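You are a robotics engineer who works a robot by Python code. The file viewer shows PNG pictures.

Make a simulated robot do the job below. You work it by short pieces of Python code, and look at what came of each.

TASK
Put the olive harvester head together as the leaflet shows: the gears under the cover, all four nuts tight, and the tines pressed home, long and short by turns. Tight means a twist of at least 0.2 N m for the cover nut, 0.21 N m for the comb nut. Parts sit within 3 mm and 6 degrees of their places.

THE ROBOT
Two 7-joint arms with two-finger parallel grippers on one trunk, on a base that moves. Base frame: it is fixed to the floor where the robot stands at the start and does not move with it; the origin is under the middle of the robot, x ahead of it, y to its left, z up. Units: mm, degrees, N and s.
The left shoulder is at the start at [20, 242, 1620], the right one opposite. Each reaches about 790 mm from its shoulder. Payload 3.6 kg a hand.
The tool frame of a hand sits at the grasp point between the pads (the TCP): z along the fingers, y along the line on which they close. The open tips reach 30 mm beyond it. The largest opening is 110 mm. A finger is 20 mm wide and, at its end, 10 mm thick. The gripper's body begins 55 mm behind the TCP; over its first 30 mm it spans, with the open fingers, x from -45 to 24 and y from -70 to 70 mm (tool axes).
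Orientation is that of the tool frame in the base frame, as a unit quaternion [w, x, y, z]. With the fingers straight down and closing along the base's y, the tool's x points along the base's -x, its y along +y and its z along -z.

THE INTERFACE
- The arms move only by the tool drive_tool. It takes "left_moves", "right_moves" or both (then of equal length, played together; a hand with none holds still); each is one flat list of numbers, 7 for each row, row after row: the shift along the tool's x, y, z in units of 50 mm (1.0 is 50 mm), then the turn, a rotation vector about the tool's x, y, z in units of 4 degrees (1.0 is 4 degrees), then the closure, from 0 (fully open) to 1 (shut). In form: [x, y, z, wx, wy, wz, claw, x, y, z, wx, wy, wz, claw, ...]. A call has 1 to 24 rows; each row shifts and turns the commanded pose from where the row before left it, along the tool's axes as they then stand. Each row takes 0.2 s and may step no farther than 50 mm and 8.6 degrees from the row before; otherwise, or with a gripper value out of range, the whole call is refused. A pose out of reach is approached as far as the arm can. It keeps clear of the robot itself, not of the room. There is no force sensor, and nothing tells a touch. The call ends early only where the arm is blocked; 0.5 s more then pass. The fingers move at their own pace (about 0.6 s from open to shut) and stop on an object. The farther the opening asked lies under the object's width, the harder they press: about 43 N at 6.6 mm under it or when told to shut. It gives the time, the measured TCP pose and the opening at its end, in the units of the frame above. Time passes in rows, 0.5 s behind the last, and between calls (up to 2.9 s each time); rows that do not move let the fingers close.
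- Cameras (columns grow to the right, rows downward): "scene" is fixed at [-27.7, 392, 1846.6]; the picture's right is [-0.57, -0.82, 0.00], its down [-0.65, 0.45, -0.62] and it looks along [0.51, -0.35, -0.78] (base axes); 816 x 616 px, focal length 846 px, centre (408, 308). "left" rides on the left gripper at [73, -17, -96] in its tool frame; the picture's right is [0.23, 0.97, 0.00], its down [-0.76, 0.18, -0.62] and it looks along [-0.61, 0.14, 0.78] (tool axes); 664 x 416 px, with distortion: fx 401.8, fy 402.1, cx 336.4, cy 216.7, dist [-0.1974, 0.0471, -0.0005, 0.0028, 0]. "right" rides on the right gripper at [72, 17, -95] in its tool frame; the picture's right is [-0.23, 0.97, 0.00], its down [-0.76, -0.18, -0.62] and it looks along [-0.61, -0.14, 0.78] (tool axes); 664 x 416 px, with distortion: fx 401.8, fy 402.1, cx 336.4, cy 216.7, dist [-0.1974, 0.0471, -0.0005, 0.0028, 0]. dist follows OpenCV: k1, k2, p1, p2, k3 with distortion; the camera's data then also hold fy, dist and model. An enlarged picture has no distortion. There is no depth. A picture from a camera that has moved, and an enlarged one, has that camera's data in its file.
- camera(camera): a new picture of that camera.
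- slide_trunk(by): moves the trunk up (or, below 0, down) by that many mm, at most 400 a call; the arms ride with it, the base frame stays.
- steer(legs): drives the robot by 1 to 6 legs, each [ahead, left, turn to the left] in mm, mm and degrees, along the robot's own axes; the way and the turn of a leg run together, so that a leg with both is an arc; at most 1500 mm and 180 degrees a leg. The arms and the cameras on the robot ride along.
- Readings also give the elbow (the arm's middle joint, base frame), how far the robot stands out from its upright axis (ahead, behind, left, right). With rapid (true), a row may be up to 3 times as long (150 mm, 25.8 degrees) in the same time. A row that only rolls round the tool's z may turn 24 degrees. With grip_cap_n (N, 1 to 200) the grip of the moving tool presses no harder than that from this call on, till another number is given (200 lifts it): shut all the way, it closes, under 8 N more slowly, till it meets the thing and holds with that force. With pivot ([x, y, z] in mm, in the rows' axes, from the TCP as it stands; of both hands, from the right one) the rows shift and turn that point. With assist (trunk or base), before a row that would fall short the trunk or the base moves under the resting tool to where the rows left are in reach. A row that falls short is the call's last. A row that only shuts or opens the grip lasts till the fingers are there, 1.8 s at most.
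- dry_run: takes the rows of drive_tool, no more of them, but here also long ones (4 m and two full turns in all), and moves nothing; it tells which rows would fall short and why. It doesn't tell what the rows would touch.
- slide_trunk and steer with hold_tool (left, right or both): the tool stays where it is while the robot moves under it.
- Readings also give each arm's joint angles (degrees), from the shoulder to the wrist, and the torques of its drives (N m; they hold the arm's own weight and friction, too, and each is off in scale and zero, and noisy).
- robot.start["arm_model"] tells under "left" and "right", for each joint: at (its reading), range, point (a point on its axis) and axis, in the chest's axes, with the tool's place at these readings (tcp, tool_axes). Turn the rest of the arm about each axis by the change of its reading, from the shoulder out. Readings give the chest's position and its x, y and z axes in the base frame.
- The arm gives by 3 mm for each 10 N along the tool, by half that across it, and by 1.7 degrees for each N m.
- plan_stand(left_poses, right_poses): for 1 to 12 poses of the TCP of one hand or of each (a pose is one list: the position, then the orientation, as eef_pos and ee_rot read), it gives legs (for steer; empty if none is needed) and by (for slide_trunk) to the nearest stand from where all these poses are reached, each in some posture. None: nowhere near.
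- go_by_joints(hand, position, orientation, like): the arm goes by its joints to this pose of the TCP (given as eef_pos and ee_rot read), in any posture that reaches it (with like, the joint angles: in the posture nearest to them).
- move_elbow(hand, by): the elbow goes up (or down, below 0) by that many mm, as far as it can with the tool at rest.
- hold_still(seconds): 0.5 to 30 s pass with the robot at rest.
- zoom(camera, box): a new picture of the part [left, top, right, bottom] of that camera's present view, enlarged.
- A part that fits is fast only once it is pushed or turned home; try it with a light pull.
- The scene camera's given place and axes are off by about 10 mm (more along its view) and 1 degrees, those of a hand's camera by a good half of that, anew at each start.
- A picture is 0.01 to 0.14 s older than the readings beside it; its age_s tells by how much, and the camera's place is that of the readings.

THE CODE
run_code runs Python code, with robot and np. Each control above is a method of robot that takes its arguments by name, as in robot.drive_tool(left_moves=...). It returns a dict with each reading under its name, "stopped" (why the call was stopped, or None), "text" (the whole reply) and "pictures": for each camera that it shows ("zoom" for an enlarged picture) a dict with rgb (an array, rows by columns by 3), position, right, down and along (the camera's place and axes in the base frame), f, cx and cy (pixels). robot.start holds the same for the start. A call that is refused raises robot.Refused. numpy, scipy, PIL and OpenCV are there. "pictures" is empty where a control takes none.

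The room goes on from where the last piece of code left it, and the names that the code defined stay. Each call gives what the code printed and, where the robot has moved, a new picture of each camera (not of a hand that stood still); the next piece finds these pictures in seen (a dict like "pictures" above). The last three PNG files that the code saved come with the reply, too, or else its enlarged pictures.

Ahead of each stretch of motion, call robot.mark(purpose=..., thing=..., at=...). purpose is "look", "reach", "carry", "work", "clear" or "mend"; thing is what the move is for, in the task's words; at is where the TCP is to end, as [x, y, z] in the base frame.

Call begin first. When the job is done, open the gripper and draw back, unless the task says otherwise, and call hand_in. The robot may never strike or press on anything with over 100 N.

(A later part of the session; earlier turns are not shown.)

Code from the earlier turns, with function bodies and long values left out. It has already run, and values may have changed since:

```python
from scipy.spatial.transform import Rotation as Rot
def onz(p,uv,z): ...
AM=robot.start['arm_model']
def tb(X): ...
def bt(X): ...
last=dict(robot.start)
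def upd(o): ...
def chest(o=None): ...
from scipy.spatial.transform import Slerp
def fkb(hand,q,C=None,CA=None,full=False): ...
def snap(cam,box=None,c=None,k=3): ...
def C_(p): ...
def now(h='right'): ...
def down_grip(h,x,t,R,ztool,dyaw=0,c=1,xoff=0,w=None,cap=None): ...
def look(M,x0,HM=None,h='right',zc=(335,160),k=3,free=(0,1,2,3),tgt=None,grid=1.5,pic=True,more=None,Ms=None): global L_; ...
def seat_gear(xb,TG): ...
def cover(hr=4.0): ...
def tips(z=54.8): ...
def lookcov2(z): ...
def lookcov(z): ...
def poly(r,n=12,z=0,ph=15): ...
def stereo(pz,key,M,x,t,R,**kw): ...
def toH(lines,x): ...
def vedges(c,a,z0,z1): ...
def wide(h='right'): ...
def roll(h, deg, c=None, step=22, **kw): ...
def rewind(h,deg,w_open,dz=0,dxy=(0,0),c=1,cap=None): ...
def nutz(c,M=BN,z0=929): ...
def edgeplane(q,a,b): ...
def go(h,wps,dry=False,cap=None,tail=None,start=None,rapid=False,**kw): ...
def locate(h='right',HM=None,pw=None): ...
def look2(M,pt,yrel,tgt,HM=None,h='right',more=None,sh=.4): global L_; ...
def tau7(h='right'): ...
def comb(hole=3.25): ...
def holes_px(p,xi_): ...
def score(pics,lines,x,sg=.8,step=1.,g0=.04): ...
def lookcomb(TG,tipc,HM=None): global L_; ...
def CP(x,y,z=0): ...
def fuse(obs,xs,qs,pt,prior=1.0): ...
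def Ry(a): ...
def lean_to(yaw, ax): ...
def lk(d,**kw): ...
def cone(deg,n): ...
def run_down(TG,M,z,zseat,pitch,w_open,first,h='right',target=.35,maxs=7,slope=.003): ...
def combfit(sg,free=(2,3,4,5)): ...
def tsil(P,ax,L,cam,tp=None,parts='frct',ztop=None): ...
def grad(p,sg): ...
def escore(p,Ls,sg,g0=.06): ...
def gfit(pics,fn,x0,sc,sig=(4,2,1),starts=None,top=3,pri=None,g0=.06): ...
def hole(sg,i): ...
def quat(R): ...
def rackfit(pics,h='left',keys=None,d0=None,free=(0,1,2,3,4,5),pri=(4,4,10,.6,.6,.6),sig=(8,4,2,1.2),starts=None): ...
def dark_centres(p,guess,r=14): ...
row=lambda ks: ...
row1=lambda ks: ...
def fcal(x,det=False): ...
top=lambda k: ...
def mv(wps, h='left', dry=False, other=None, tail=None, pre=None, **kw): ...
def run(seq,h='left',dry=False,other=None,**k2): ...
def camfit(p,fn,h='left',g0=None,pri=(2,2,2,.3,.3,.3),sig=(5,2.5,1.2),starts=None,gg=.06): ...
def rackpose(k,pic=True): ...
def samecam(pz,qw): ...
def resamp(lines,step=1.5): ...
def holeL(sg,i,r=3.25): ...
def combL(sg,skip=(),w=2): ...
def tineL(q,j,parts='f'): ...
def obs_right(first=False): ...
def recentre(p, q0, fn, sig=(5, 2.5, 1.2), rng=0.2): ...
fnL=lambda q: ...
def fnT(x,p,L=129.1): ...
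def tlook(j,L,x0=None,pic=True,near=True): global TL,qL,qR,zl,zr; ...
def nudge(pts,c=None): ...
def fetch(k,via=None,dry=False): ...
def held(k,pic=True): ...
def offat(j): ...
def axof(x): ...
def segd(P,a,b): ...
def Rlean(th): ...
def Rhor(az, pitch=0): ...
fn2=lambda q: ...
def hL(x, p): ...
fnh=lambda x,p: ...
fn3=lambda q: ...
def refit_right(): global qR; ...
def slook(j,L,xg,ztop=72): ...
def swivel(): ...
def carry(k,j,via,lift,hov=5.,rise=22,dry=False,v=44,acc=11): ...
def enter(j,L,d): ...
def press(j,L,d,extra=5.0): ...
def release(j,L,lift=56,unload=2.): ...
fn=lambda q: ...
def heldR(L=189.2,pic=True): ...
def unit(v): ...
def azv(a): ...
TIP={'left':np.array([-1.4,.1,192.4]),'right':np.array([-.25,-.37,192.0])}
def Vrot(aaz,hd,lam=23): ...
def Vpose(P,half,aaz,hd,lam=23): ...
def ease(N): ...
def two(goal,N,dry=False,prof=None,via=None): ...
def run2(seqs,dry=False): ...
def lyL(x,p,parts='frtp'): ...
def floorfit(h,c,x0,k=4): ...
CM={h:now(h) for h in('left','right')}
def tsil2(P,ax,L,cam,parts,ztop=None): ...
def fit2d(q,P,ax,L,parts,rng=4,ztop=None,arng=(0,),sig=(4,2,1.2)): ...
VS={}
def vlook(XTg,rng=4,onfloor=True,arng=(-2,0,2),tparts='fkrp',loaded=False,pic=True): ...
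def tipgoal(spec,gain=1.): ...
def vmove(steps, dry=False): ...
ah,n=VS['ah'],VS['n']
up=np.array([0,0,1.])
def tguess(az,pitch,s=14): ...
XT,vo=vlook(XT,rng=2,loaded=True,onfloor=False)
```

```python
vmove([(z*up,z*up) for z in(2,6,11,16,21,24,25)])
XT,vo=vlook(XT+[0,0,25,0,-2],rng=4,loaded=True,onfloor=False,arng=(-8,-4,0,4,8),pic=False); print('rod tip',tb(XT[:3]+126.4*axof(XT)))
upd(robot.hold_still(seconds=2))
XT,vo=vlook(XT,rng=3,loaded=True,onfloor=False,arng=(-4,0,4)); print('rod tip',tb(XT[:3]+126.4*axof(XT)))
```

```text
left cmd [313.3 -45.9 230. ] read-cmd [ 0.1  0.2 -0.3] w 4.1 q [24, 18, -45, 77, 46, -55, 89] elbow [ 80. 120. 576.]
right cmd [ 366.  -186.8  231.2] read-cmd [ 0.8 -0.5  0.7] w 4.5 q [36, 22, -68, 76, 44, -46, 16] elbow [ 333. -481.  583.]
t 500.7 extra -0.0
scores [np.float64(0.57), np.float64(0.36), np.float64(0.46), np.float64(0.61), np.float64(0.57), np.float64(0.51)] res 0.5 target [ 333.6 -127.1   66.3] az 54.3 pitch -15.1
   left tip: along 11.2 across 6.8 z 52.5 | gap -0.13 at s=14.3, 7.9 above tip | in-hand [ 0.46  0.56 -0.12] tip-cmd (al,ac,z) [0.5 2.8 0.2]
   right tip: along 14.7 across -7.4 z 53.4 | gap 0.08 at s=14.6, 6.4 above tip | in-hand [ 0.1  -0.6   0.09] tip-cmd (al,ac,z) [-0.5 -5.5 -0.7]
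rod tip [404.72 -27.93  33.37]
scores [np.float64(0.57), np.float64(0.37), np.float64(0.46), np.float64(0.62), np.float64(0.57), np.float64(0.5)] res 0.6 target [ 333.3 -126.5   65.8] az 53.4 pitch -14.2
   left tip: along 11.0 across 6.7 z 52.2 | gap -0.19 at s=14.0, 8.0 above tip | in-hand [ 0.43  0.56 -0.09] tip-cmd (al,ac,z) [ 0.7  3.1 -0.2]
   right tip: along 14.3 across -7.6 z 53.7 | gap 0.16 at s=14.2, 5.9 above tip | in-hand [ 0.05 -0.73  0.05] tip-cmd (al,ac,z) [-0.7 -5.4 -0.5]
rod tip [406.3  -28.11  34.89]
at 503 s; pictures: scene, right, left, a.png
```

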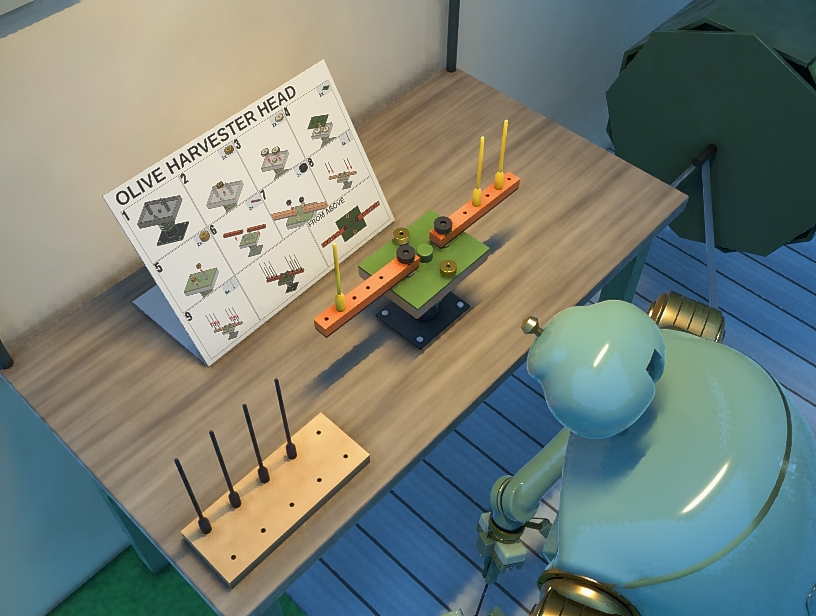

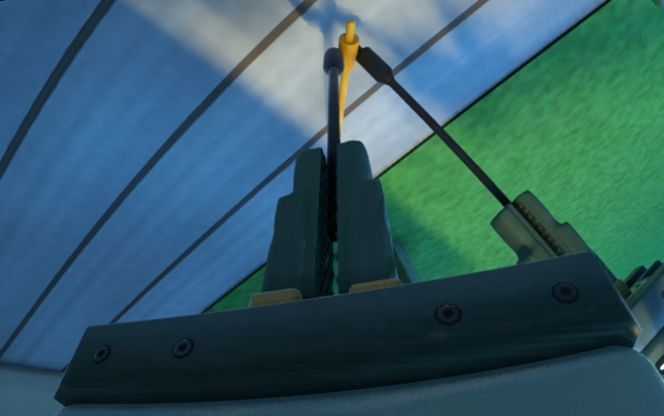

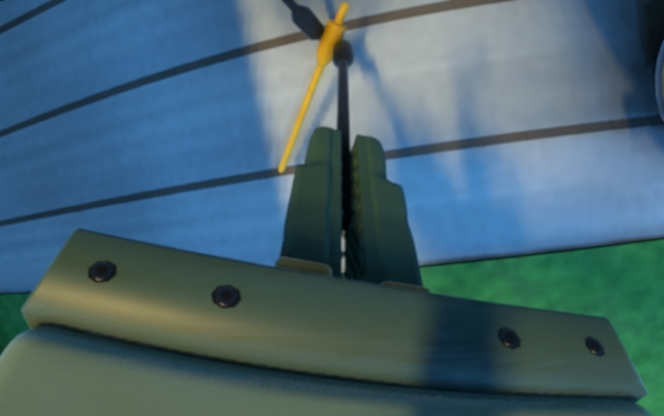

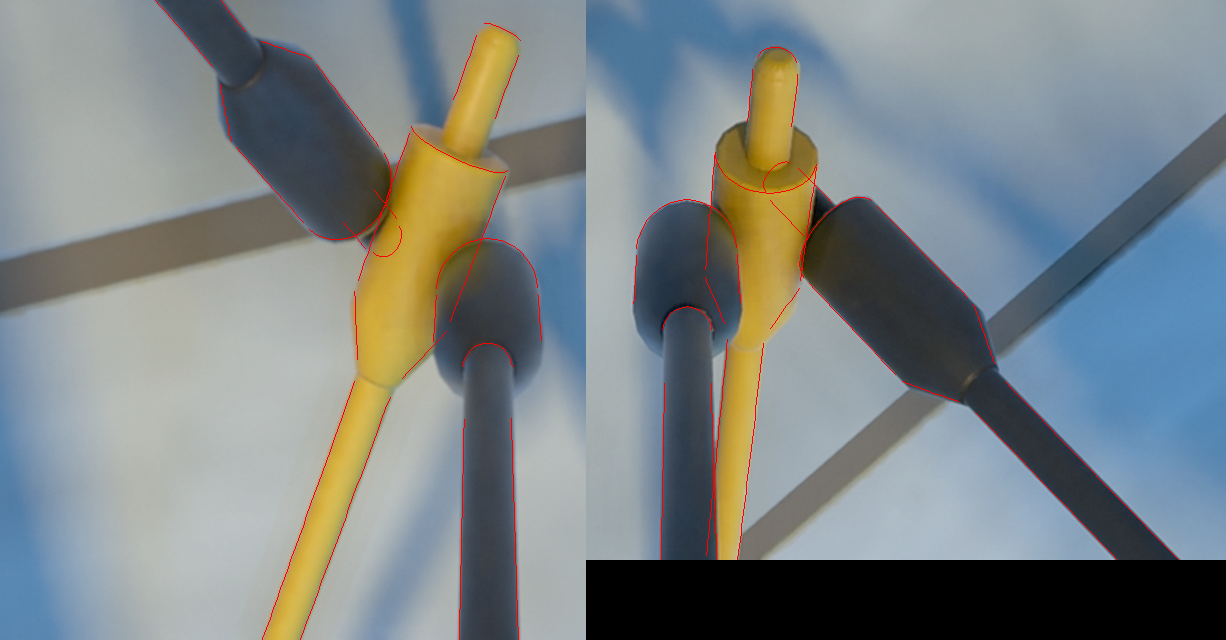

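```python
def basepose(): b=last['robot x, y, heading']; return np.r_[b[:2],0],b[2]
def carry_frames(c0,h0):
    global XT
    c1,h1=basepose(); Rz=Rot.from_euler('z',h1-h0,degrees=True).as_matrix(); f=lambda p:Rz@(p-c0)+c1
    for h in CM: CM[h]=(f(CM[h][0]),Rz@CM[h][1])
    XT=np.r_[f(XT[:3]),XT[3]+h1-h0,XT[4]]; VS['dfl']={h:Rz@v for h,v in VS['dfl'].items()}
def squeeze():
    o=VS['out']; a=unit(o['left']['tip']-o['right']['tip']); d=o['left']['off']-o['right']['off']; b_=np.cross(a,[0,0,1.]); print('  interference %.1f, shear along %.1f, vertical %.1f'%(d@a,d@b_,d[2]))
squeeze()
c0,h0=basepose(); o=upd(robot.steer(legs=[[-150,0,0]])); print(o['stopped'],o['text'].split('\n')[0],tb(basepose()[0]),basepose()[1]-12); carry_frames(c0,h0)
print(last['left_joint torques'],last['right_joint torques'])
XT,vo=vlook(XT,rng=4,loaded=True,onfloor=False,arng=(-8,-4,0,4,8)); squeeze()
```

```text
interference 7.9, shear along 3.2, vertical 0.3
None t: 504.1 [-143.16 -288.74    0.  ] 18.3
[2.86, -2.17, 1.31, 4.23, 0.77, 0.43, -0.07] [3.24, -3.6, 0.22, 6.32, 0.55, 0.51, -0.02]
scores [np.float64(0.5), np.float64(0.39), np.float64(0.46), np.float64(0.64), np.float64(0.54), np.float64(0.49)] res 0.7 target [ 188.8 -173.6   65.8] az 53.5 pitch -14.2
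   left tip: along 11.0 across 6.7 z 52.0 | gap -0.18 at s=14.1, 8.2 above tip | in-hand [ 0.42  0.51 -0.05] tip-cmd (al,ac,z) [-0.9  1.3 -0.3]
   right tip: along 14.7 across -7.3 z 53.1 | gap 0.07 at s=14.5, 6.5 above tip | in-hand [ 0.04 -0.55 -0.02] tip-cmd (al,ac,z) [-1.9 -6.9 -1.1]
  interference 7.6, shear along 3.0, vertical 0.7
at 504 s; pictures: scene, right, left, a.png
```

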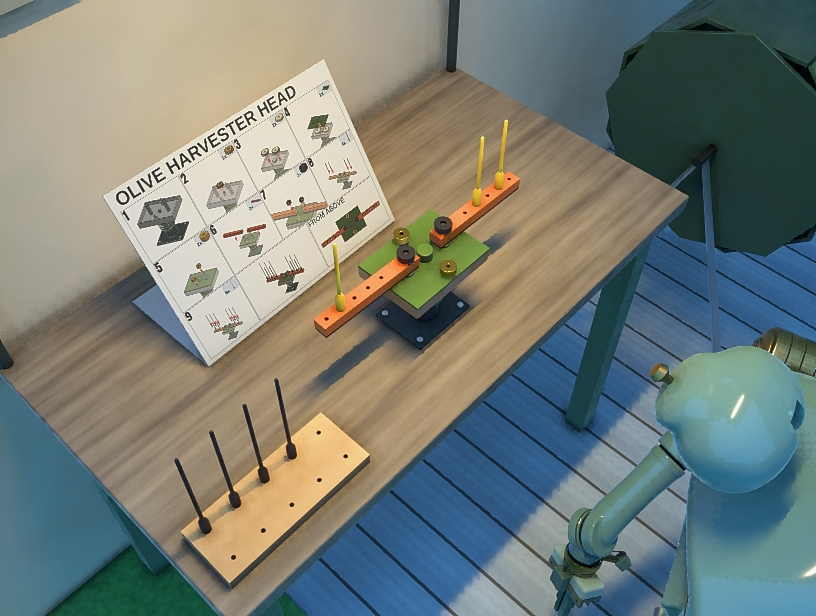

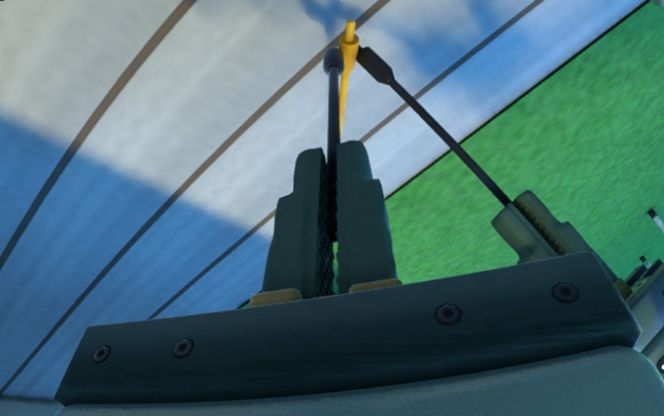

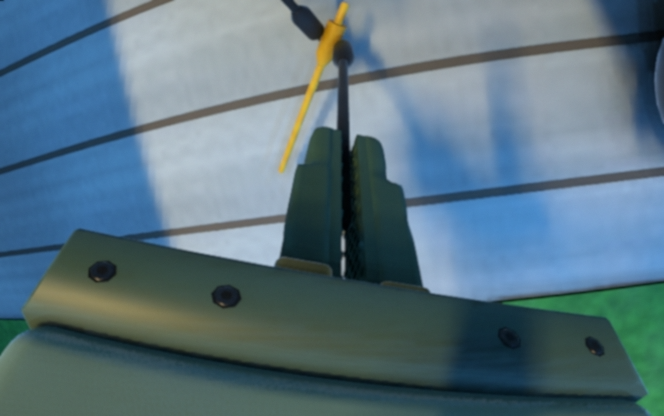

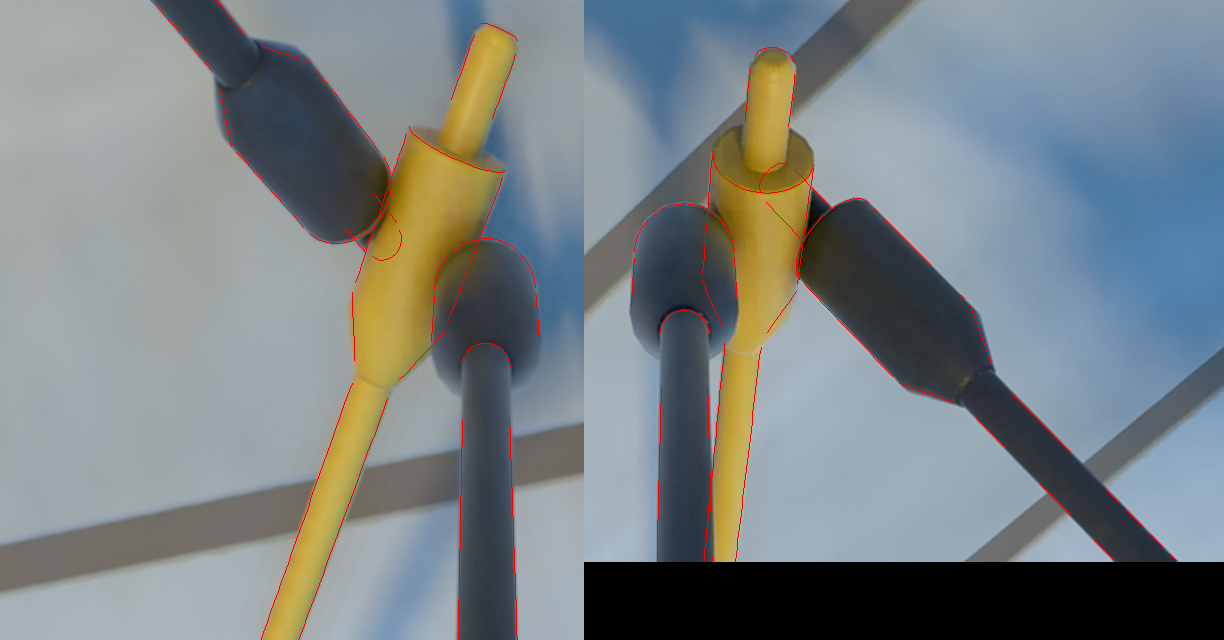

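```python
def vslide(by):
    global XT
    z0=np.mean([now(h)[0][2] for h in CM]); p0=np.mean([now(h)[0] for h in CM],0); o=upd(robot.slide_trunk(by=by)); dp=np.mean([now(h)[0] for h in CM],0)-p0
    print(o['stopped'],[l for l in o['text'].split('\n') if any(k_ in l for k_ in('short','reach','stop'))],'t',last['t'],'moved',tb(dp).round(1),'chest',tb(last['chest position']).round(),[np.round(last[h+'_joint angles']).astype(int).tolist() for h in CM])
    for h in CM: CM[h]=(CM[h][0]+dp,CM[h][1])
    XT=XT+np.r_[dp,0,0]
vslide(50)
XT,vo=vlook(XT,rng=4,loaded=True,onfloor=False,arng=(-8,-4,0,4,8)); squeeze()
```

```text
None [] t 505.3 moved [-0.6  0.5 49.7] chest [  10. -237.  940.] [[17, 9, -31, 74, 45, -62, 79], [30, 18, -59, 72, 47, -50, 8]]
scores [np.float64(0.58), np.float64(0.41), np.float64(0.4), np.float64(0.64), np.float64(0.6), np.float64(0.36)] res 3.2 target [ 189.2 -170.7  117.4] az 51.7 pitch -28.4
   left tip: along 8.1 across 6.9 z 101.4 | gap 0.07 at s=12.8, 7.8 above tip | in-hand [ 0.44  0.2  -0.11] tip-cmd (al,ac,z) [-1.2  1.8 -0.7]
   right tip: along 12.5 across -7.8 z 102.6 | gap 0.23 at s=15.2, 4.5 above tip | in-hand [-0.06 -0.26 -0.03] tip-cmd (al,ac,z) [-1.6 -7.3 -1.4]
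  interference 8.5, shear along 3.0, vertical 0.6
at 506 s; pictures: scene, right, left, a.png
```

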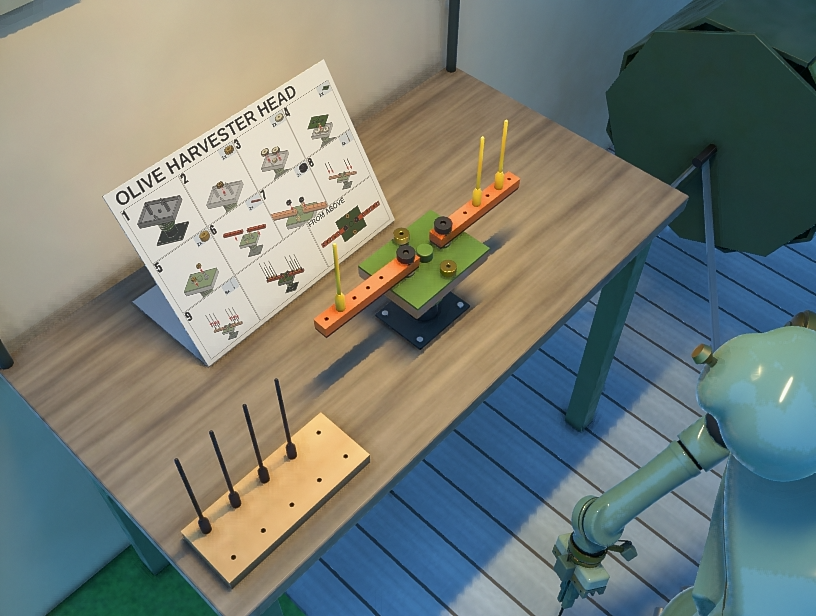

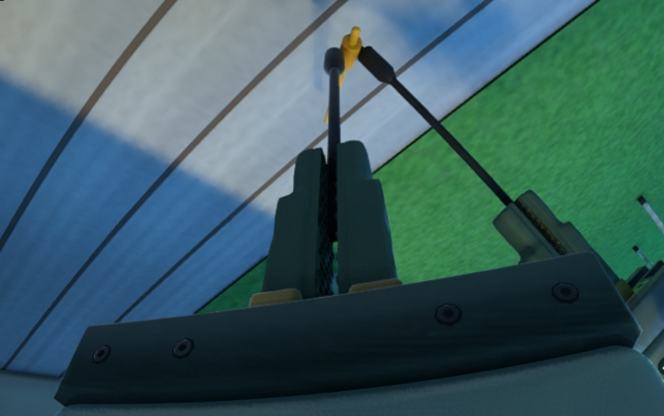

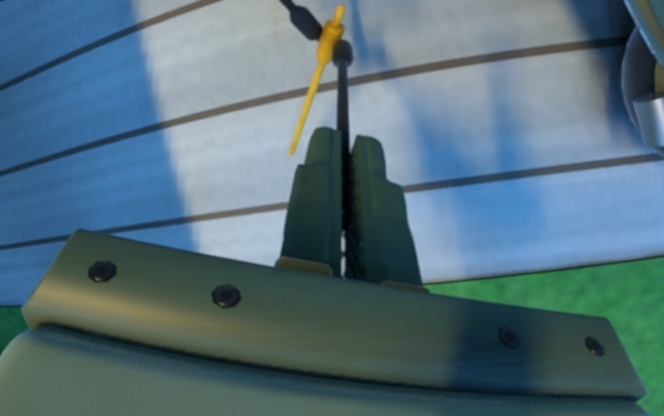

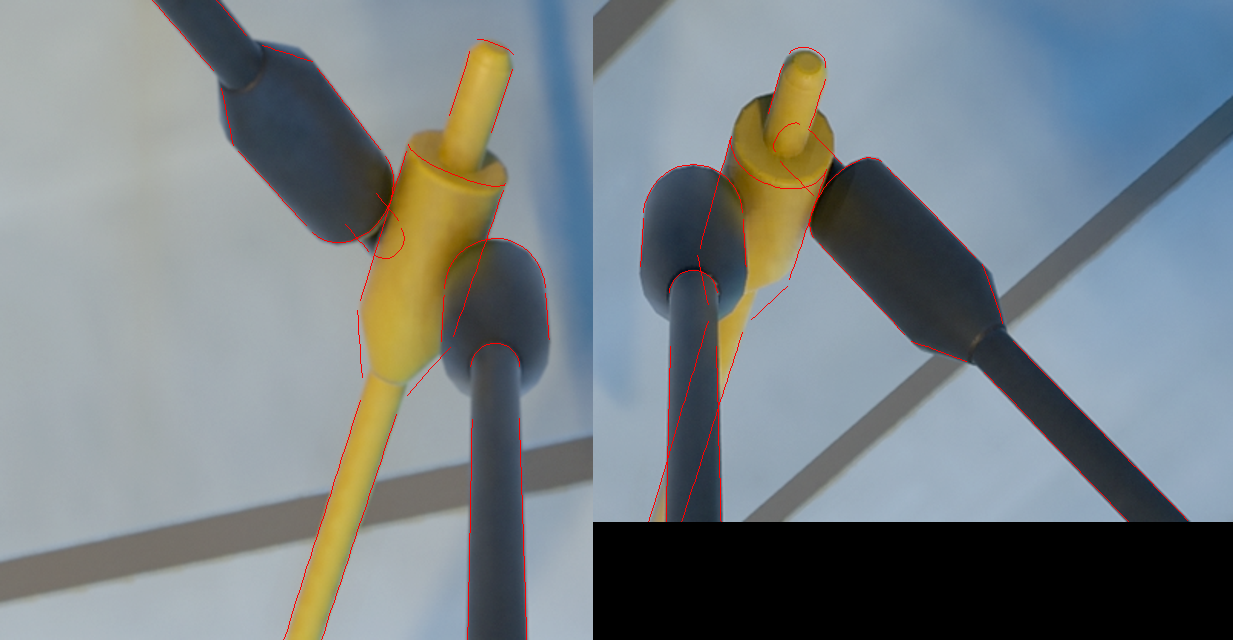

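```python
print(last['text'])
for h in CM:
    p,R=now(h); print(h,'pos-cmd in tool',CM[h][1].T@(p-CM[h][0]),'rot in tool',np.degrees(Rot.from_matrix(CM[h][1].T@R).as_rotvec()), 'vision rot',np.degrees(Rot.from_matrix(CM[h][1].T@VS['out'][h]['R']).as_rotvec()))
XT,vo=vlook(XT+[0,0,0,0,-3],rng=2,loaded=True,onfloor=False,arng=(-4,0,4),tparts='fkp'); squeeze()
```

```text
t: 505.3
left_eef_pos: [183.4, -53.5, 279.5]
left_ee_rot: [-0.032, -0.602, 0.775, -0.189]
left_grip_width: 4.1
left_joint angles: [17.3, 9.4, -30.8, 73.7, 45.2, -61.9, 78.7]
left_joint torques: [2.47, -1.58, 0.35, 4.09, 0.65, 0.12, -0.01]
left_elbow: [-86.8, 8.9, 622.6]
right_eef_pos: [266.1, -182.7, 280.7]
right_ee_rot: [0.031, -0.601, 0.776, 0.189]
right_grip_width: 4.5
right_joint angles: [30.1, 17.9, -58.6, 72.2, 46.7, -50.1, 7.7]
right_joint torques: [3.95, -2.17, 0.72, 5.57, 0.36, 0.22, -0.04]
right_elbow: [257.7, -476.8, 626.6]
trunk travel left (down, up): [-53.0, 710.0]
robot x, y, heading: [-79.7, -312.1, 30.3]
stands out: [422.0, 315.0, 350.0, 393.0]
chest position: [58.6, -229.7, 939.8]
chest axes: [[0.7753, 0.4489, -0.4443], [-0.5011, 0.8654, 0.0], [0.3845, 0.2226, 0.8959]]
left pos-cmd in tool [ 0.28 -1.36  0.66] rot in tool [-1.03  0.02  0.42] vision rot [-1.03  0.01  0.44]
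right pos-cmd in tool [ 1.87 -2.83 -1.21] rot in tool [0.92 0.15 0.42] vision rot [0.94 0.26 0.51]
scores [np.float64(0.58), np.float64(0.42), np.float64(0.46), np.float64(0.64), np.float64(0.6), np.float64(0.52)] res 0.5 target [ 188.4 -171.5  117.6] az 51.3 pitch -26.7
   left tip: along 9.1 across 6.9 z 101.3 | gap 0.12 at s=13.7, 8.0 above tip | in-hand [ 0.33  0.15 -0.06] tip-cmd (al,ac,z) [-1.3  1.9 -0.8]
   right tip: along 13.5 across -7.8 z 102.5 | gap 0.35 at s=15.9, 4.8 above tip | in-hand [ 0.1  -0.2  -0.04] tip-cmd (al,ac,z) [-1.8 -7.3 -1.4]
  interference 8.6, shear along 3.1, vertical 0.6
at 506 s; pictures: a.png
```

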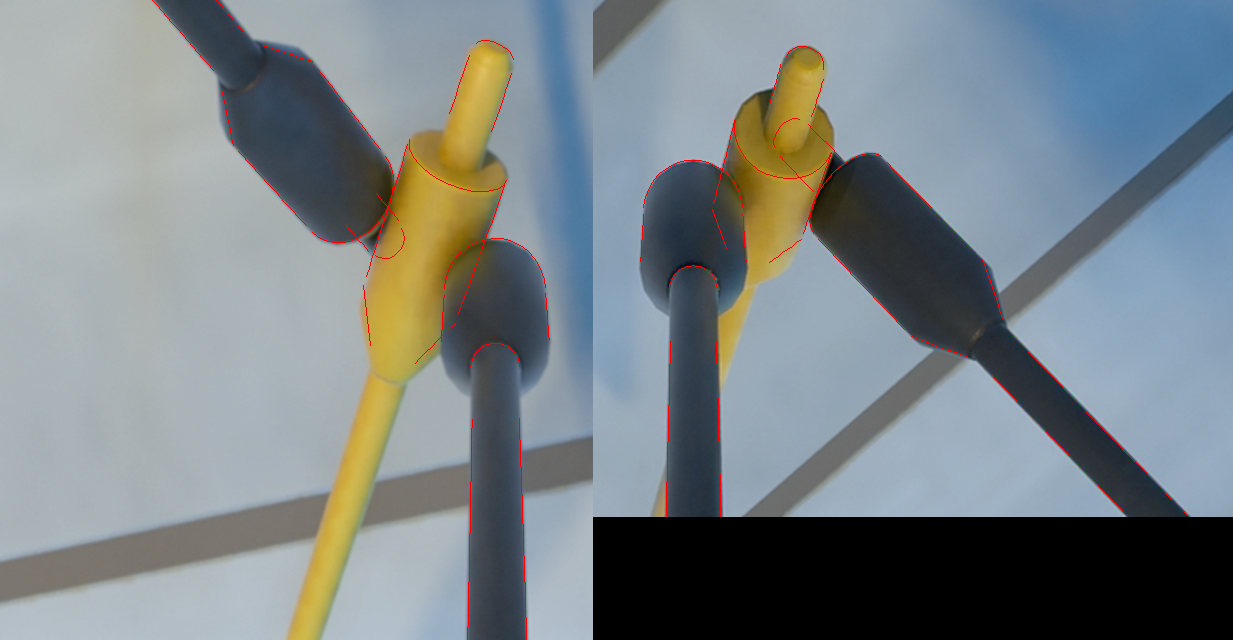

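```python
for h,sg in(('left',1),('right',-1)):
    p,R=now(h); R=Slerp([0,1],Rot.from_matrix([R,VS['out'][h]['R']]))(.5).as_matrix()
    CM[h]=((p+VS['out'][h]['t'])/2,R@Rot.from_euler('x',sg*.2,degrees=True).as_matrix())
n=VS['n']; print(tb(n))
vmove([(-s_*n,s_*n) for s_ in(1.2,2.4,3.2)])
XT,vo=vlook(XT+[0,0,0,0,4],rng=3,loaded=True,onfloor=False,arng=(-8,-4,0,4,8)); squeeze()
Sn=C_(snap('scene')); 
for z in(1050,1100,1150): c_=onz(Sn,[765,400],z)-basepose()[0]; hd=basepose()[1]-12; print('head?',z,round(c_@azv(hd)),round(c_@azv(hd+90)))
```

```text
[-0.78  0.63  0.  ]
left cmd [170.9 -93.2 279.7] read-cmd [-0.1  1.9  0.4] w 4.1 q [18, 9, -31, 74, 45, -63, 80] elbow [-82.  22. 619.]
right cmd [ 220.3 -232.2  280.7] read-cmd [0.3 0.1 0.2] w 4.5 q [30, 18, -58, 73, 45, -51, 9] elbow [ 156. -522.  626.]
t 506.4 extra 0.2
scores [np.float64(0.57), np.float64(0.41), np.float64(0.48), np.float64(0.62), np.float64(0.6), np.float64(0.44)] res 0.8 target [ 189.  -170.   117.1] az 49.5 pitch -28.5
   left tip: along 8.3 across 6.8 z 101.0 | gap -0.07 at s=13.0, 7.8 above tip | in-hand [0.42 0.48 0.01] tip-cmd (al,ac,z) [ 0.4  4.1 -0.3]
   right tip: along 12.7 across -7.9 z 102.3 | gap 0.18 at s=15.6, 4.3 above tip | in-hand [ 0.03 -0.58 -0.06] tip-cmd (al,ac,z) [ 0.5 -4.4 -0.6]
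  interference 8.1, shear along 2.3, vertical 0.2
head? 1050 254 -43
head? 1100 263 -4
head? 1150 272 35
at 506 s; pictures: scene, a.png
```

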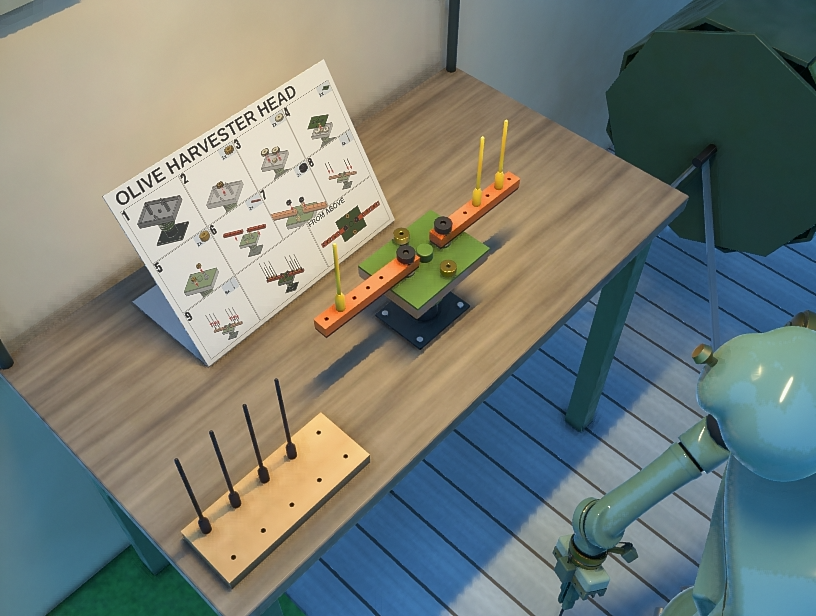

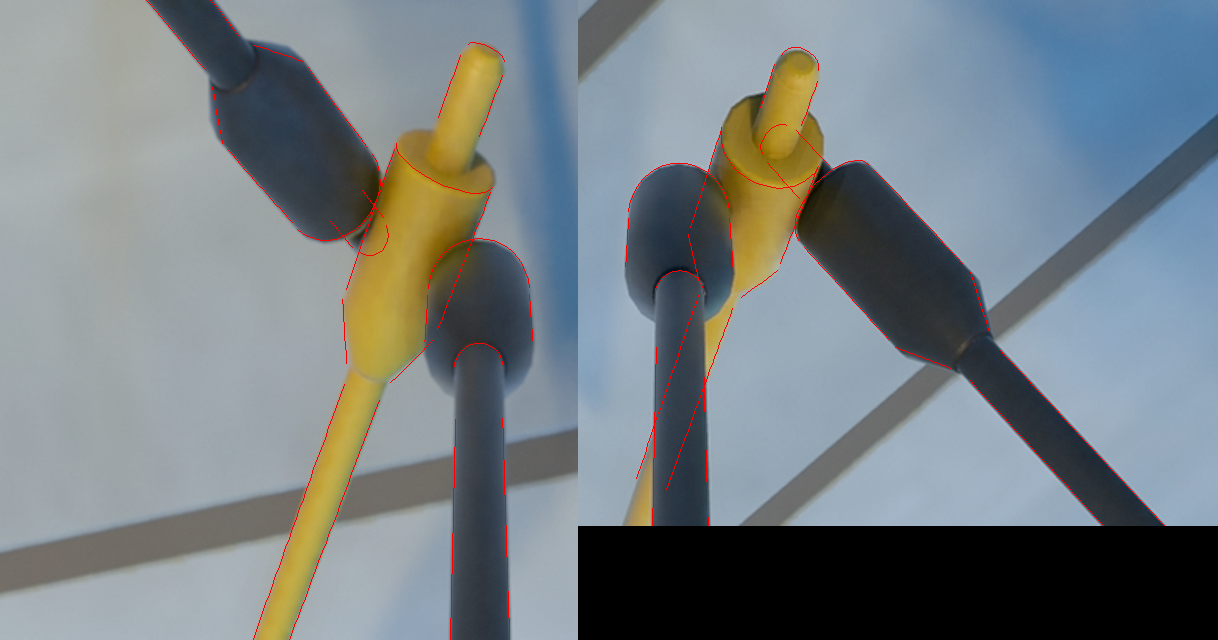

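```python
B0,hh=basepose(); HD=hh-12; fw,lf=azv(HD),azv(HD+90)
def pinchpt(): return np.mean([CM[h][0]+CM[h][1]@TIP[h] for h in CM],0)
VS['tilt']=0.
def rel(p): d=p-B0; return np.array([d@fw,d@lf,d[2]])
print('now',rel(pinchpt()),'goal',rel(bt([621,-7,790])))
def vpath(wps,step=22,acc=7,N=None):
    # wps: (ahead,left,z,tilt) of the pinch point; the two hands move as one body
    P0=pinchpt(); W_=np.array([np.r_[rel(P0),VS['tilt']]]+[np.array(w,float) for w in wps]); sc=np.array([1,1,1,6.]); L=np.r_[0,np.cumsum(np.linalg.norm(np.diff(W_*sc,axis=0),axis=1))]
    if N is None:
        for N in range(1,200):
            k_=np.arange(N); st=np.minimum(np.minimum(step,acc*(k_+.6)),acc*(N-k_-.4))
            if st.sum()>=L[-1]: break
    else: st=np.ones(N)
    ss=np.cumsum(st)*L[-1]/st.sum(); lin=lambda s:np.array([np.interp(s,L,W_[:,c]) for c in range(4)]); seqs={h:[] for h in CM}; ws=[]
    for s in ss:
        r=min(30,s,L[-1]-s); w=(lin(s-r)+2*lin(s)+lin(s+r))/4; ws.append(w); Rr=Rot.from_rotvec(-np.radians(w[3]-VS['tilt'])*lf).as_matrix(); P=B0+w[0]*fw+w[1]*lf+[0,0,w[2]]
        for h in CM: seqs[h].append((P+Rr@(CM[h][0]-P0),Rr@CM[h][1],1))
    return seqs,ws,(P0,P,Rr)
for wps in ([(470,10,380,10),(530,15,620,18),(530,20,850,22),(660,30,860,30),(810,30,830,30),(812,30,783,30)],
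            [(470,10,380,15),(540,15,620,30),(540,20,850,30),(660,30,860,30),(810,30,830,30),(812,30,783,30)],
            [(470,10,380,0),(520,15,620,5),(520,20,850,10),(660,30,860,25),(810,30,830,30),(812,30,783,30)]):
    seqs,ws,_=vpath(wps,N=24); run2(seqs,dry=True)
```

```text
now [361.23  13.4  102.09] goal [813.76  27.57 790.  ]
['every row is in reach']
['left hand would fall short: row 10, 11, 12, 13, 14, 15, 16 (row 10: joint 4 at its end (1 is at the shoulder); short by 34.0 mm and 2.0 degrees; another posture of the arm reaches the last pose; with assist the robot looks for a place from which the rows are in reach)', 'right hand would fall short: row 10, 11, 12, 13, 14, 15 (row 10: joint 4 at its end (1 is at the shoulder); short by 19.0 mm and 1.0 degrees; another posture of the arm reaches the last pose; with assist the robot looks for a place from which the rows are in reach)']
['every row is in reach']
at 506 s; pictures: scene
```

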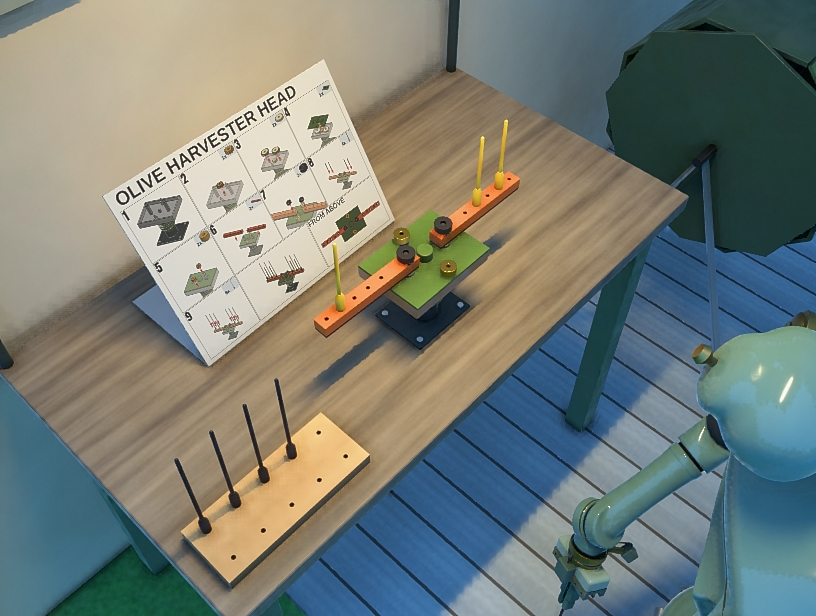

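```python
def vstage(wps,step=18,acc=5):
    global XT
    seqs,ws,(P0,P,Rr)=vpath(wps,step,acc); assert len(ws)<=24,len(ws)
    if not run2(seqs,dry=True): return
    run2(seqs); VS['tilt']=ws[-1][3]; a=Rr@axof(XT); XT=np.r_[P+Rr@(XT[:3]-P0),np.degrees(np.arctan2(a[1],a[0])),np.degrees(np.arcsin(a[2]))]; VS['dfl']={h:Rr@v for h,v in VS['dfl'].items()}
    vcheck()
def vcheck():
    global XT
    XT,vo=vlook(XT,rng=4,loaded=True,onfloor=False,arng=(-8,-4,0,4,8)); squeeze()
    upv=unit(vo['left']['ax']+vo['right']['ax']); print('  gauge %.2f'%((vo['left']['e'][1]-vo['right']['e'][1])/2),'tip step (L-R) %.1f'%((vo['left']['tip']-vo['right']['tip'])@upv),'pinch',rel(pinchpt()).round(),'rod tip',tb(XT[:3]+129*axof(XT)).round())
vstage([(440,13,260,4)])
```

```text
['every row is in reach']
left cmd [234.1 -72.7 437. ] read-cmd [1.  0.3 0.2] w 4.1 q [18, 12, -26, 106, 54, -98, 102] elbow [-82.  38. 620.]
right cmd [ 283.4 -211.8  438.3] read-cmd [ 1.  -1.  -0.2] w 4.5 q [35, 26, -53, 106, 55, -82, 29] elbow [ 192. -554.  644.]
t 509.7 extra 0.2
scores [np.float64(0.64), np.float64(0.41), np.float64(0.54), np.float64(0.56), np.float64(0.59), np.float64(0.44)] res 0.6 target [ 263.3 -148.   273.7] az 47.4 pitch -19.7
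   left tip: along 10.4 across 6.2 z 258.7 | gap -0.19 at s=13.5, 7.9 above tip | in-hand [0.41 0.63 0.05] tip-cmd (al,ac,z) [ 0.4  2.1 -0.3]
   right tip: along 14.9 across -7.7 z 259.8 | gap 0.19 at s=15.5, 6.0 above tip | in-hand [ 0.3  -0.74 -0.15] tip-cmd (al,ac,z) [ 0.4 -5.9 -1.2]
  interference 7.5, shear along 2.4, vertical 0.9
  gauge 0.68 tip step (L-R) -0.4 pinch [440.  13. 260.] rod tip [346. -59. 230.]
at 510 s; pictures: scene, right, left, a.png
```

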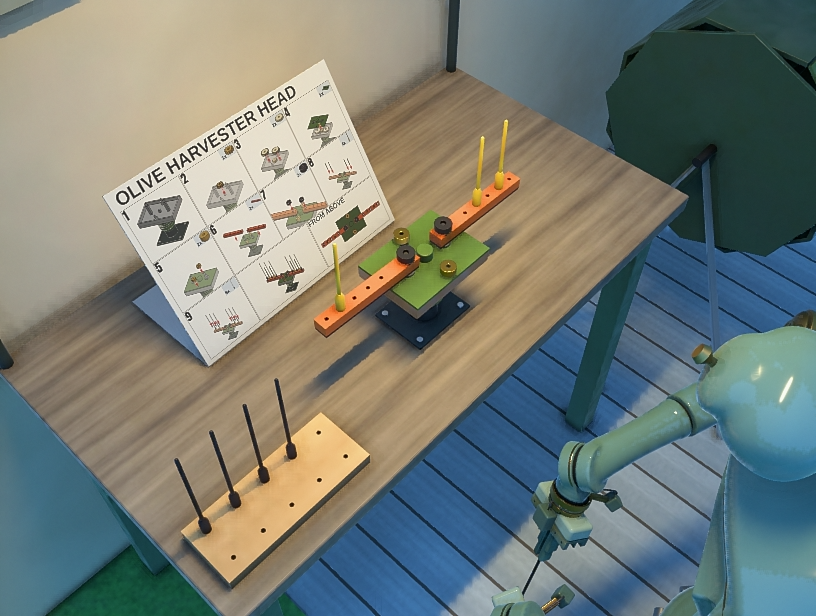

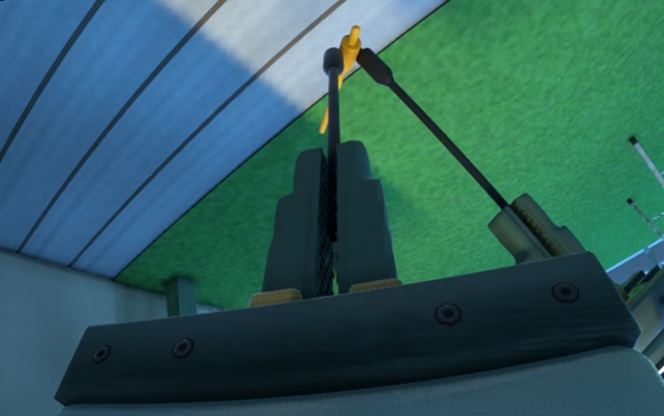

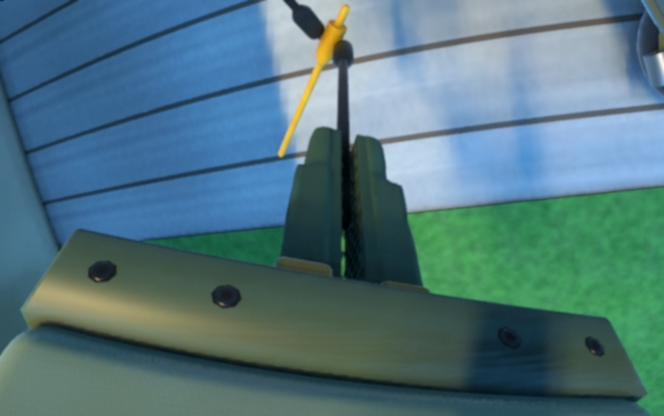

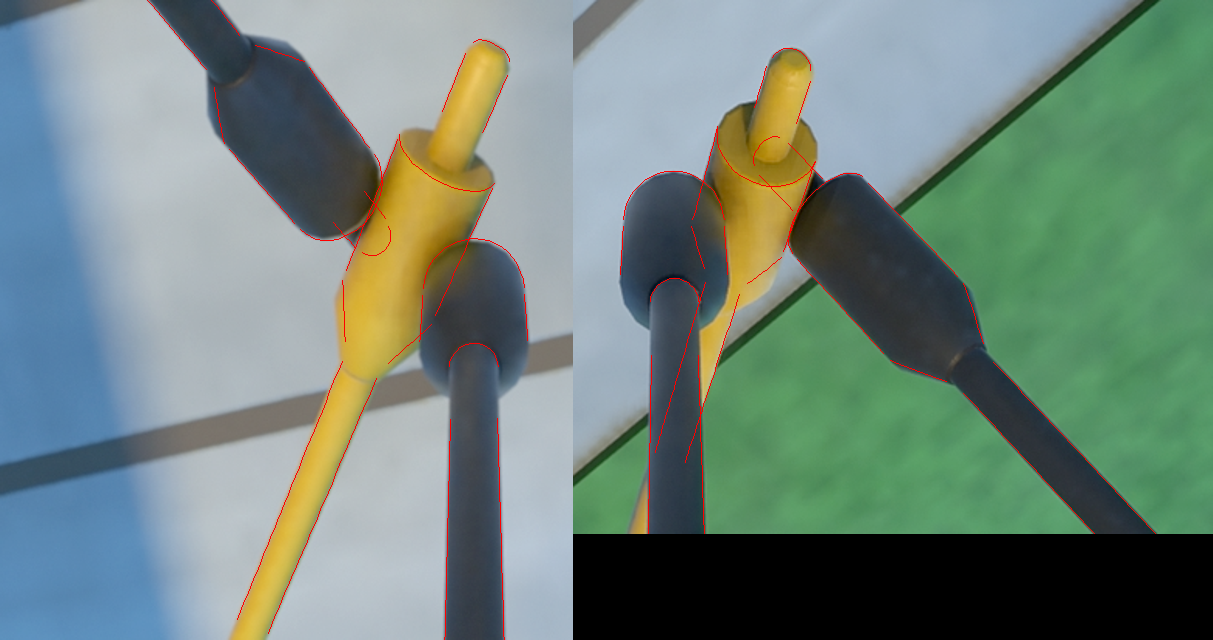

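```python
vstage([(490,13,430,8)],step=16)
```

```text
['every row is in reach']
left cmd [269.8 -60.9 605.6] read-cmd [ 1.   0.8 -0.2] w 4.1 q [32, 11, -25, 128, 85, -140, 140] elbow [-14.  63. 625.]
right cmd [ 319.  -200.   607.1] read-cmd [-0.6 -1.4  0.2] w 4.5 q [50, 28, -50, 127, 79, -112, 56] elbow [ 266. -541.  678.]
t 512.9 extra -0.1
scores [np.float64(0.53), np.float64(0.35), np.float64(0.57), np.float64(0.55), np.float64(0.48), np.float64(0.41)] res 1.0 target [ 308.3 -132.2  442.2] az 45.4 pitch -15.5
   left tip: along 11.2 across 5.9 z 427.6 | gap -0.10 at s=13.3, 8.1 above tip | in-hand [ 0.41  0.48 -0.1 ] tip-cmd (al,ac,z) [-0.4  3.2 -1.2]
   right tip: along 15.1 across -8.2 z 430.3 | gap 0.30 at s=14.8, 5.5 above tip | in-hand [ 0.24 -0.77  0.03] tip-cmd (al,ac,z) [-1.  -5.1 -1. ]
  interference 7.7, shear along 2.8, vertical -0.2
  gauge 0.62 tip step (L-R) -1.3 pinch [490.  13. 430.] rod tip [396. -44. 408.]
at 513 s; pictures: scene, right, left, a.png
```

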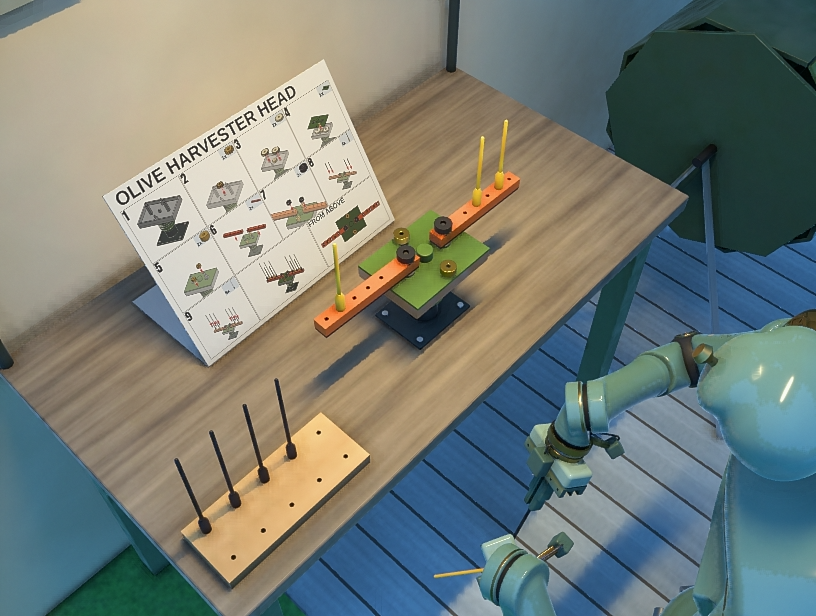

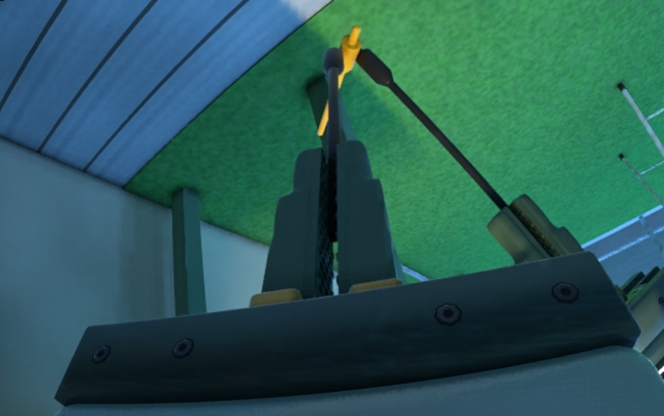

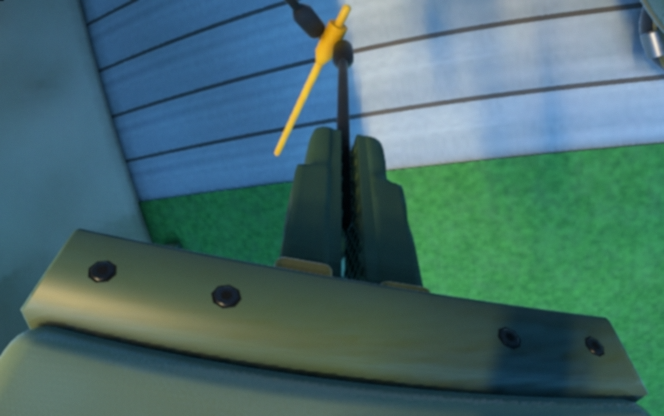

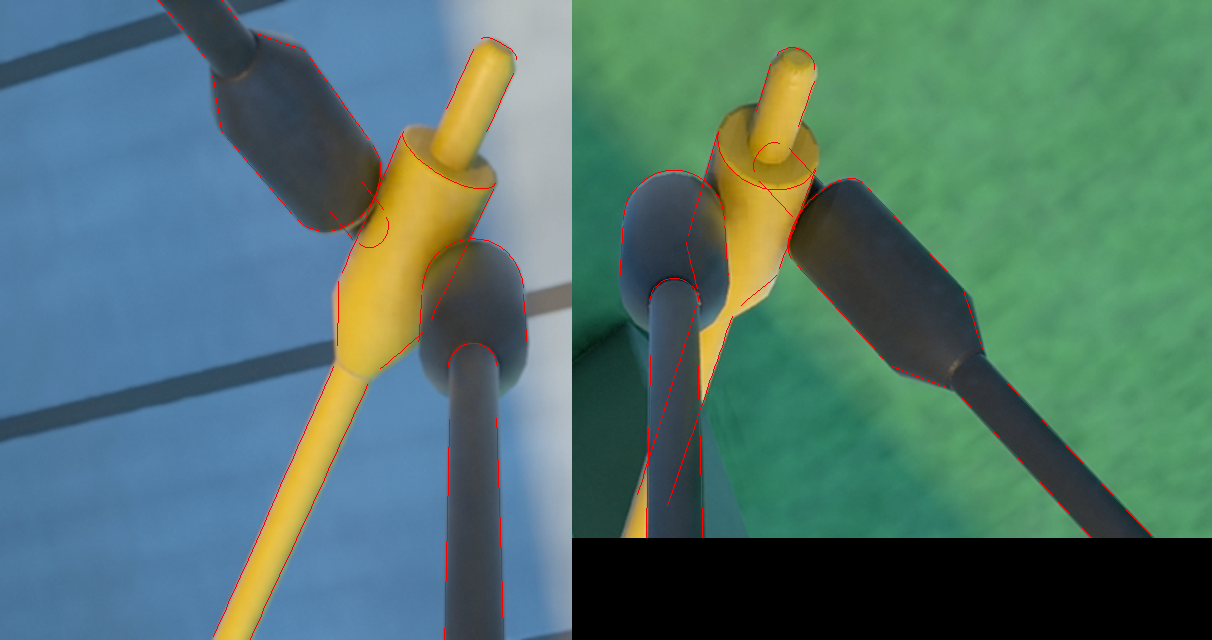

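```python
def simq(h,seq,q0,C=None,CA=None,sub=3):
    if C is None: C,CA=chest()
    q=np.array(q0,float); X0,R0=fkb(h,q,C,CA); pc,Rc=CM[h]; dR=Rc.T@R0; dp=X0-pc; out=[]; rg=np.array(AM[h]['range'])
    for p,R,c in seq:
        for it in range(sub):
            X,Rt_,pts,axs=fkb(h,q,C,CA,True); J=np.vstack([np.cross(axs,X-pts).T/200,axs.T]); e=np.r_[(p+dp-X)/200,Rot.from_matrix(R@dR@Rt_.T).as_rotvec()]
            dq=np.degrees(np.linalg.pinv(J)@e); bad=((q+dq)>rg[:,1]-2)|((q+dq)<rg[:,0]+2)
            if bad.any(): J2=J.copy(); J2[:,bad]=0; dq=np.degrees(np.linalg.pinv(J2,rcond=1e-3)@e)
            q=q+dq
        out.append(np.r_[q,rel(fkb(h,q,C,CA,True)[2][3])])
    return np.array(out)
for name,wps in dict(a=[(515,15,600,10),(520,20,780,12),(530,22,860,15),(660,28,865,28),(812,30,830,30)],
                     b=[(530,15,600,18),(530,20,780,22),(535,22,850,24),(660,28,855,32),(812,30,830,30)],
                     c=[(640,15,450,22),(740,20,620,36),(745,22,850,42),(760,28,855,42)]).items():
    seqs,ws,_=vpath(wps,step=12,acc=12)
    for h in CM:
        Q_=simq(h,seqs[h],last[h+'_joint angles']); print(name,h,'max step',np.abs(np.diff(Q_[:,:7],axis=0)).max(0).round(1))
        for i in np.linspace(0,len(ws)-1,7).astype(int): print('     ',ws[i].round(),Q_[i].round().astype(int))
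```

```text
a left max step [5.3 3.8 3.6 2.8 4.  6.3 4.5]
      [491.  13. 437.   8.] [  33   12  -26  129   87 -142  142  243  293  625]
      [508.  14. 555.   9.] [  69   32  -44  134  112 -130  168  382  388  739]
      [517.  17. 674.  11.] [ 106   40  -58  132  128 -112  170  432  424  897]
      [523.  21. 804.  13.] [ 130   39  -60  119  148 -116  170  427  417 1004]
      [583.  24. 862.  20.] [ 135   36  -59  110  147 -121  165  428  404 1026]
      [689.  28. 858.  28.] [ 125   32  -54  102  130 -122  152  450  387  986]
      [812.  30. 830.  30.] [ 117   21  -49   77  111 -118  128  478  333  951]
a right max step [2.6 1.4 1.5 2.9 3.5 1.9 3.8]
      [491.  13. 437.   8.] [  51   28  -50  128   80 -114   58  314 -370  677]
      [508.  14. 555.   9.] [  74   29  -52  133  106 -126   80  399 -373  751]
      [517.  17. 674.  11.] [  99   28  -52  130  129 -127   91  454 -371  862]
      [523.  21. 804.  13.] [ 123   26  -51  117  147 -129   94  462 -359  979]
      [583.  24. 862.  20.] [ 128   23  -50  107  145 -135   88  463 -342 1005]
      [689.  28. 858.  28.] [ 118   16  -43   99  127 -139   75  481 -311  955]
      [812.  30. 830.  30.] [ 110    3  -30   74   97 -134   44  490 -242  916]
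b left max step [6.3 3.7 4.1 3.5 2.7 6.1 3.4]
      [492.  13. 437.   8.] [  33   11  -25  129   86 -141  142  241  292  625]
      [517.  14. 546.  15.] [  58   26  -37  139  107 -142  169  349  360  693]
      [530.  17. 659.  19.] [ 109   44  -67  141  113 -103  170  422  438  907]
      [530.  20. 777.  22.] [ 131   43  -64  133  135 -105  170  414  436 1002]
      [576.  24. 852.  27.] [ 137   41  -62  121  140 -111  164  411  425 1032]
      [688.  28. 850.  32.] [ 127   37  -60  108  125 -112  149  437  407  993]
      [812.  30. 830.  30.] [ 122   24  -57   77  114 -110  126  471  347  971]
b right max step [2.7 1.6 1.5 3.6 3.4 1.6 4. ]
      [492.  13. 437.   8.] [  51   28  -50  128   80 -113   57  313 -370  677]
      [517.  14. 546.  15.] [  69   29  -52  137   97 -126   78  382 -372  731]
      [530.  17. 659.  19.] [  94   29  -53  139  119 -130   94  447 -371  837]
      [530.  20. 777.  22.] [ 118   27  -50  131  137 -129   99  464 -363  953]
      [576.  24. 852.  27.] [ 126   24  -49  119  140 -134   93  463 -350  994]
      [688.  28. 850.  32.] [ 114   17  -42  105  124 -140   77  481 -314  938]
      [812.  30. 830.  30.] [ 109    2  -28   74   96 -135   44  490 -238  914]
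c left max step [2.3 1.  1.  1.7 2.8 2.3 2.9]
      [496.  13. 431.   9.] [  32   11  -25  128   84 -140  139  238  288  623]
      [579.  14. 442.  16.] [  37    8  -22  121   73 -130  123  263  273  627]
      [658.  16. 480.  24.] [  44    7  -21  116   67 -123  115  297  268  639]
      [708.  18. 565.  32.] [  53    5  -19  118   72 -130  120  343  262  662]
      [741.  20. 658.  37.] [  65    5  -18  118   82 -141  130  394  258  701]
      [743.  21. 765.  40.] [  83   12  -24  117  105 -151  152  452  293  783]
      [760.  28. 855.  42.] [  99   14  -25  108  114 -152  156  479  305  862]
c right max step [1.9 1.  0.4 1.9 1.8 1.5 1.4]
      [496.  13. 431.   9.] [  51   28  -50  127   78 -112   55  311 -369  675]
      [579.  14. 442.  16.] [  53   25  -47  120   71 -106   45  326 -356  677]
      [658.  16. 480.  24.] [  58   23  -45  115   67 -103   39  350 -344  688]
      [708.  18. 565.  32.] [  67   21  -43  116   71 -109   41  386 -335  715]
      [741.  20. 658.  37.] [  78   19  -41  116   78 -117   47  424 -326  756]
      [743.  21. 765.  40.] [  93   18  -41  115   94 -127   58  463 -323  830]
      [760.  28. 855.  42.] [ 107   15  -40  105  102 -131   60  482 -306  899]
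at 513 s; pictures: none, as the robot has not moved
```

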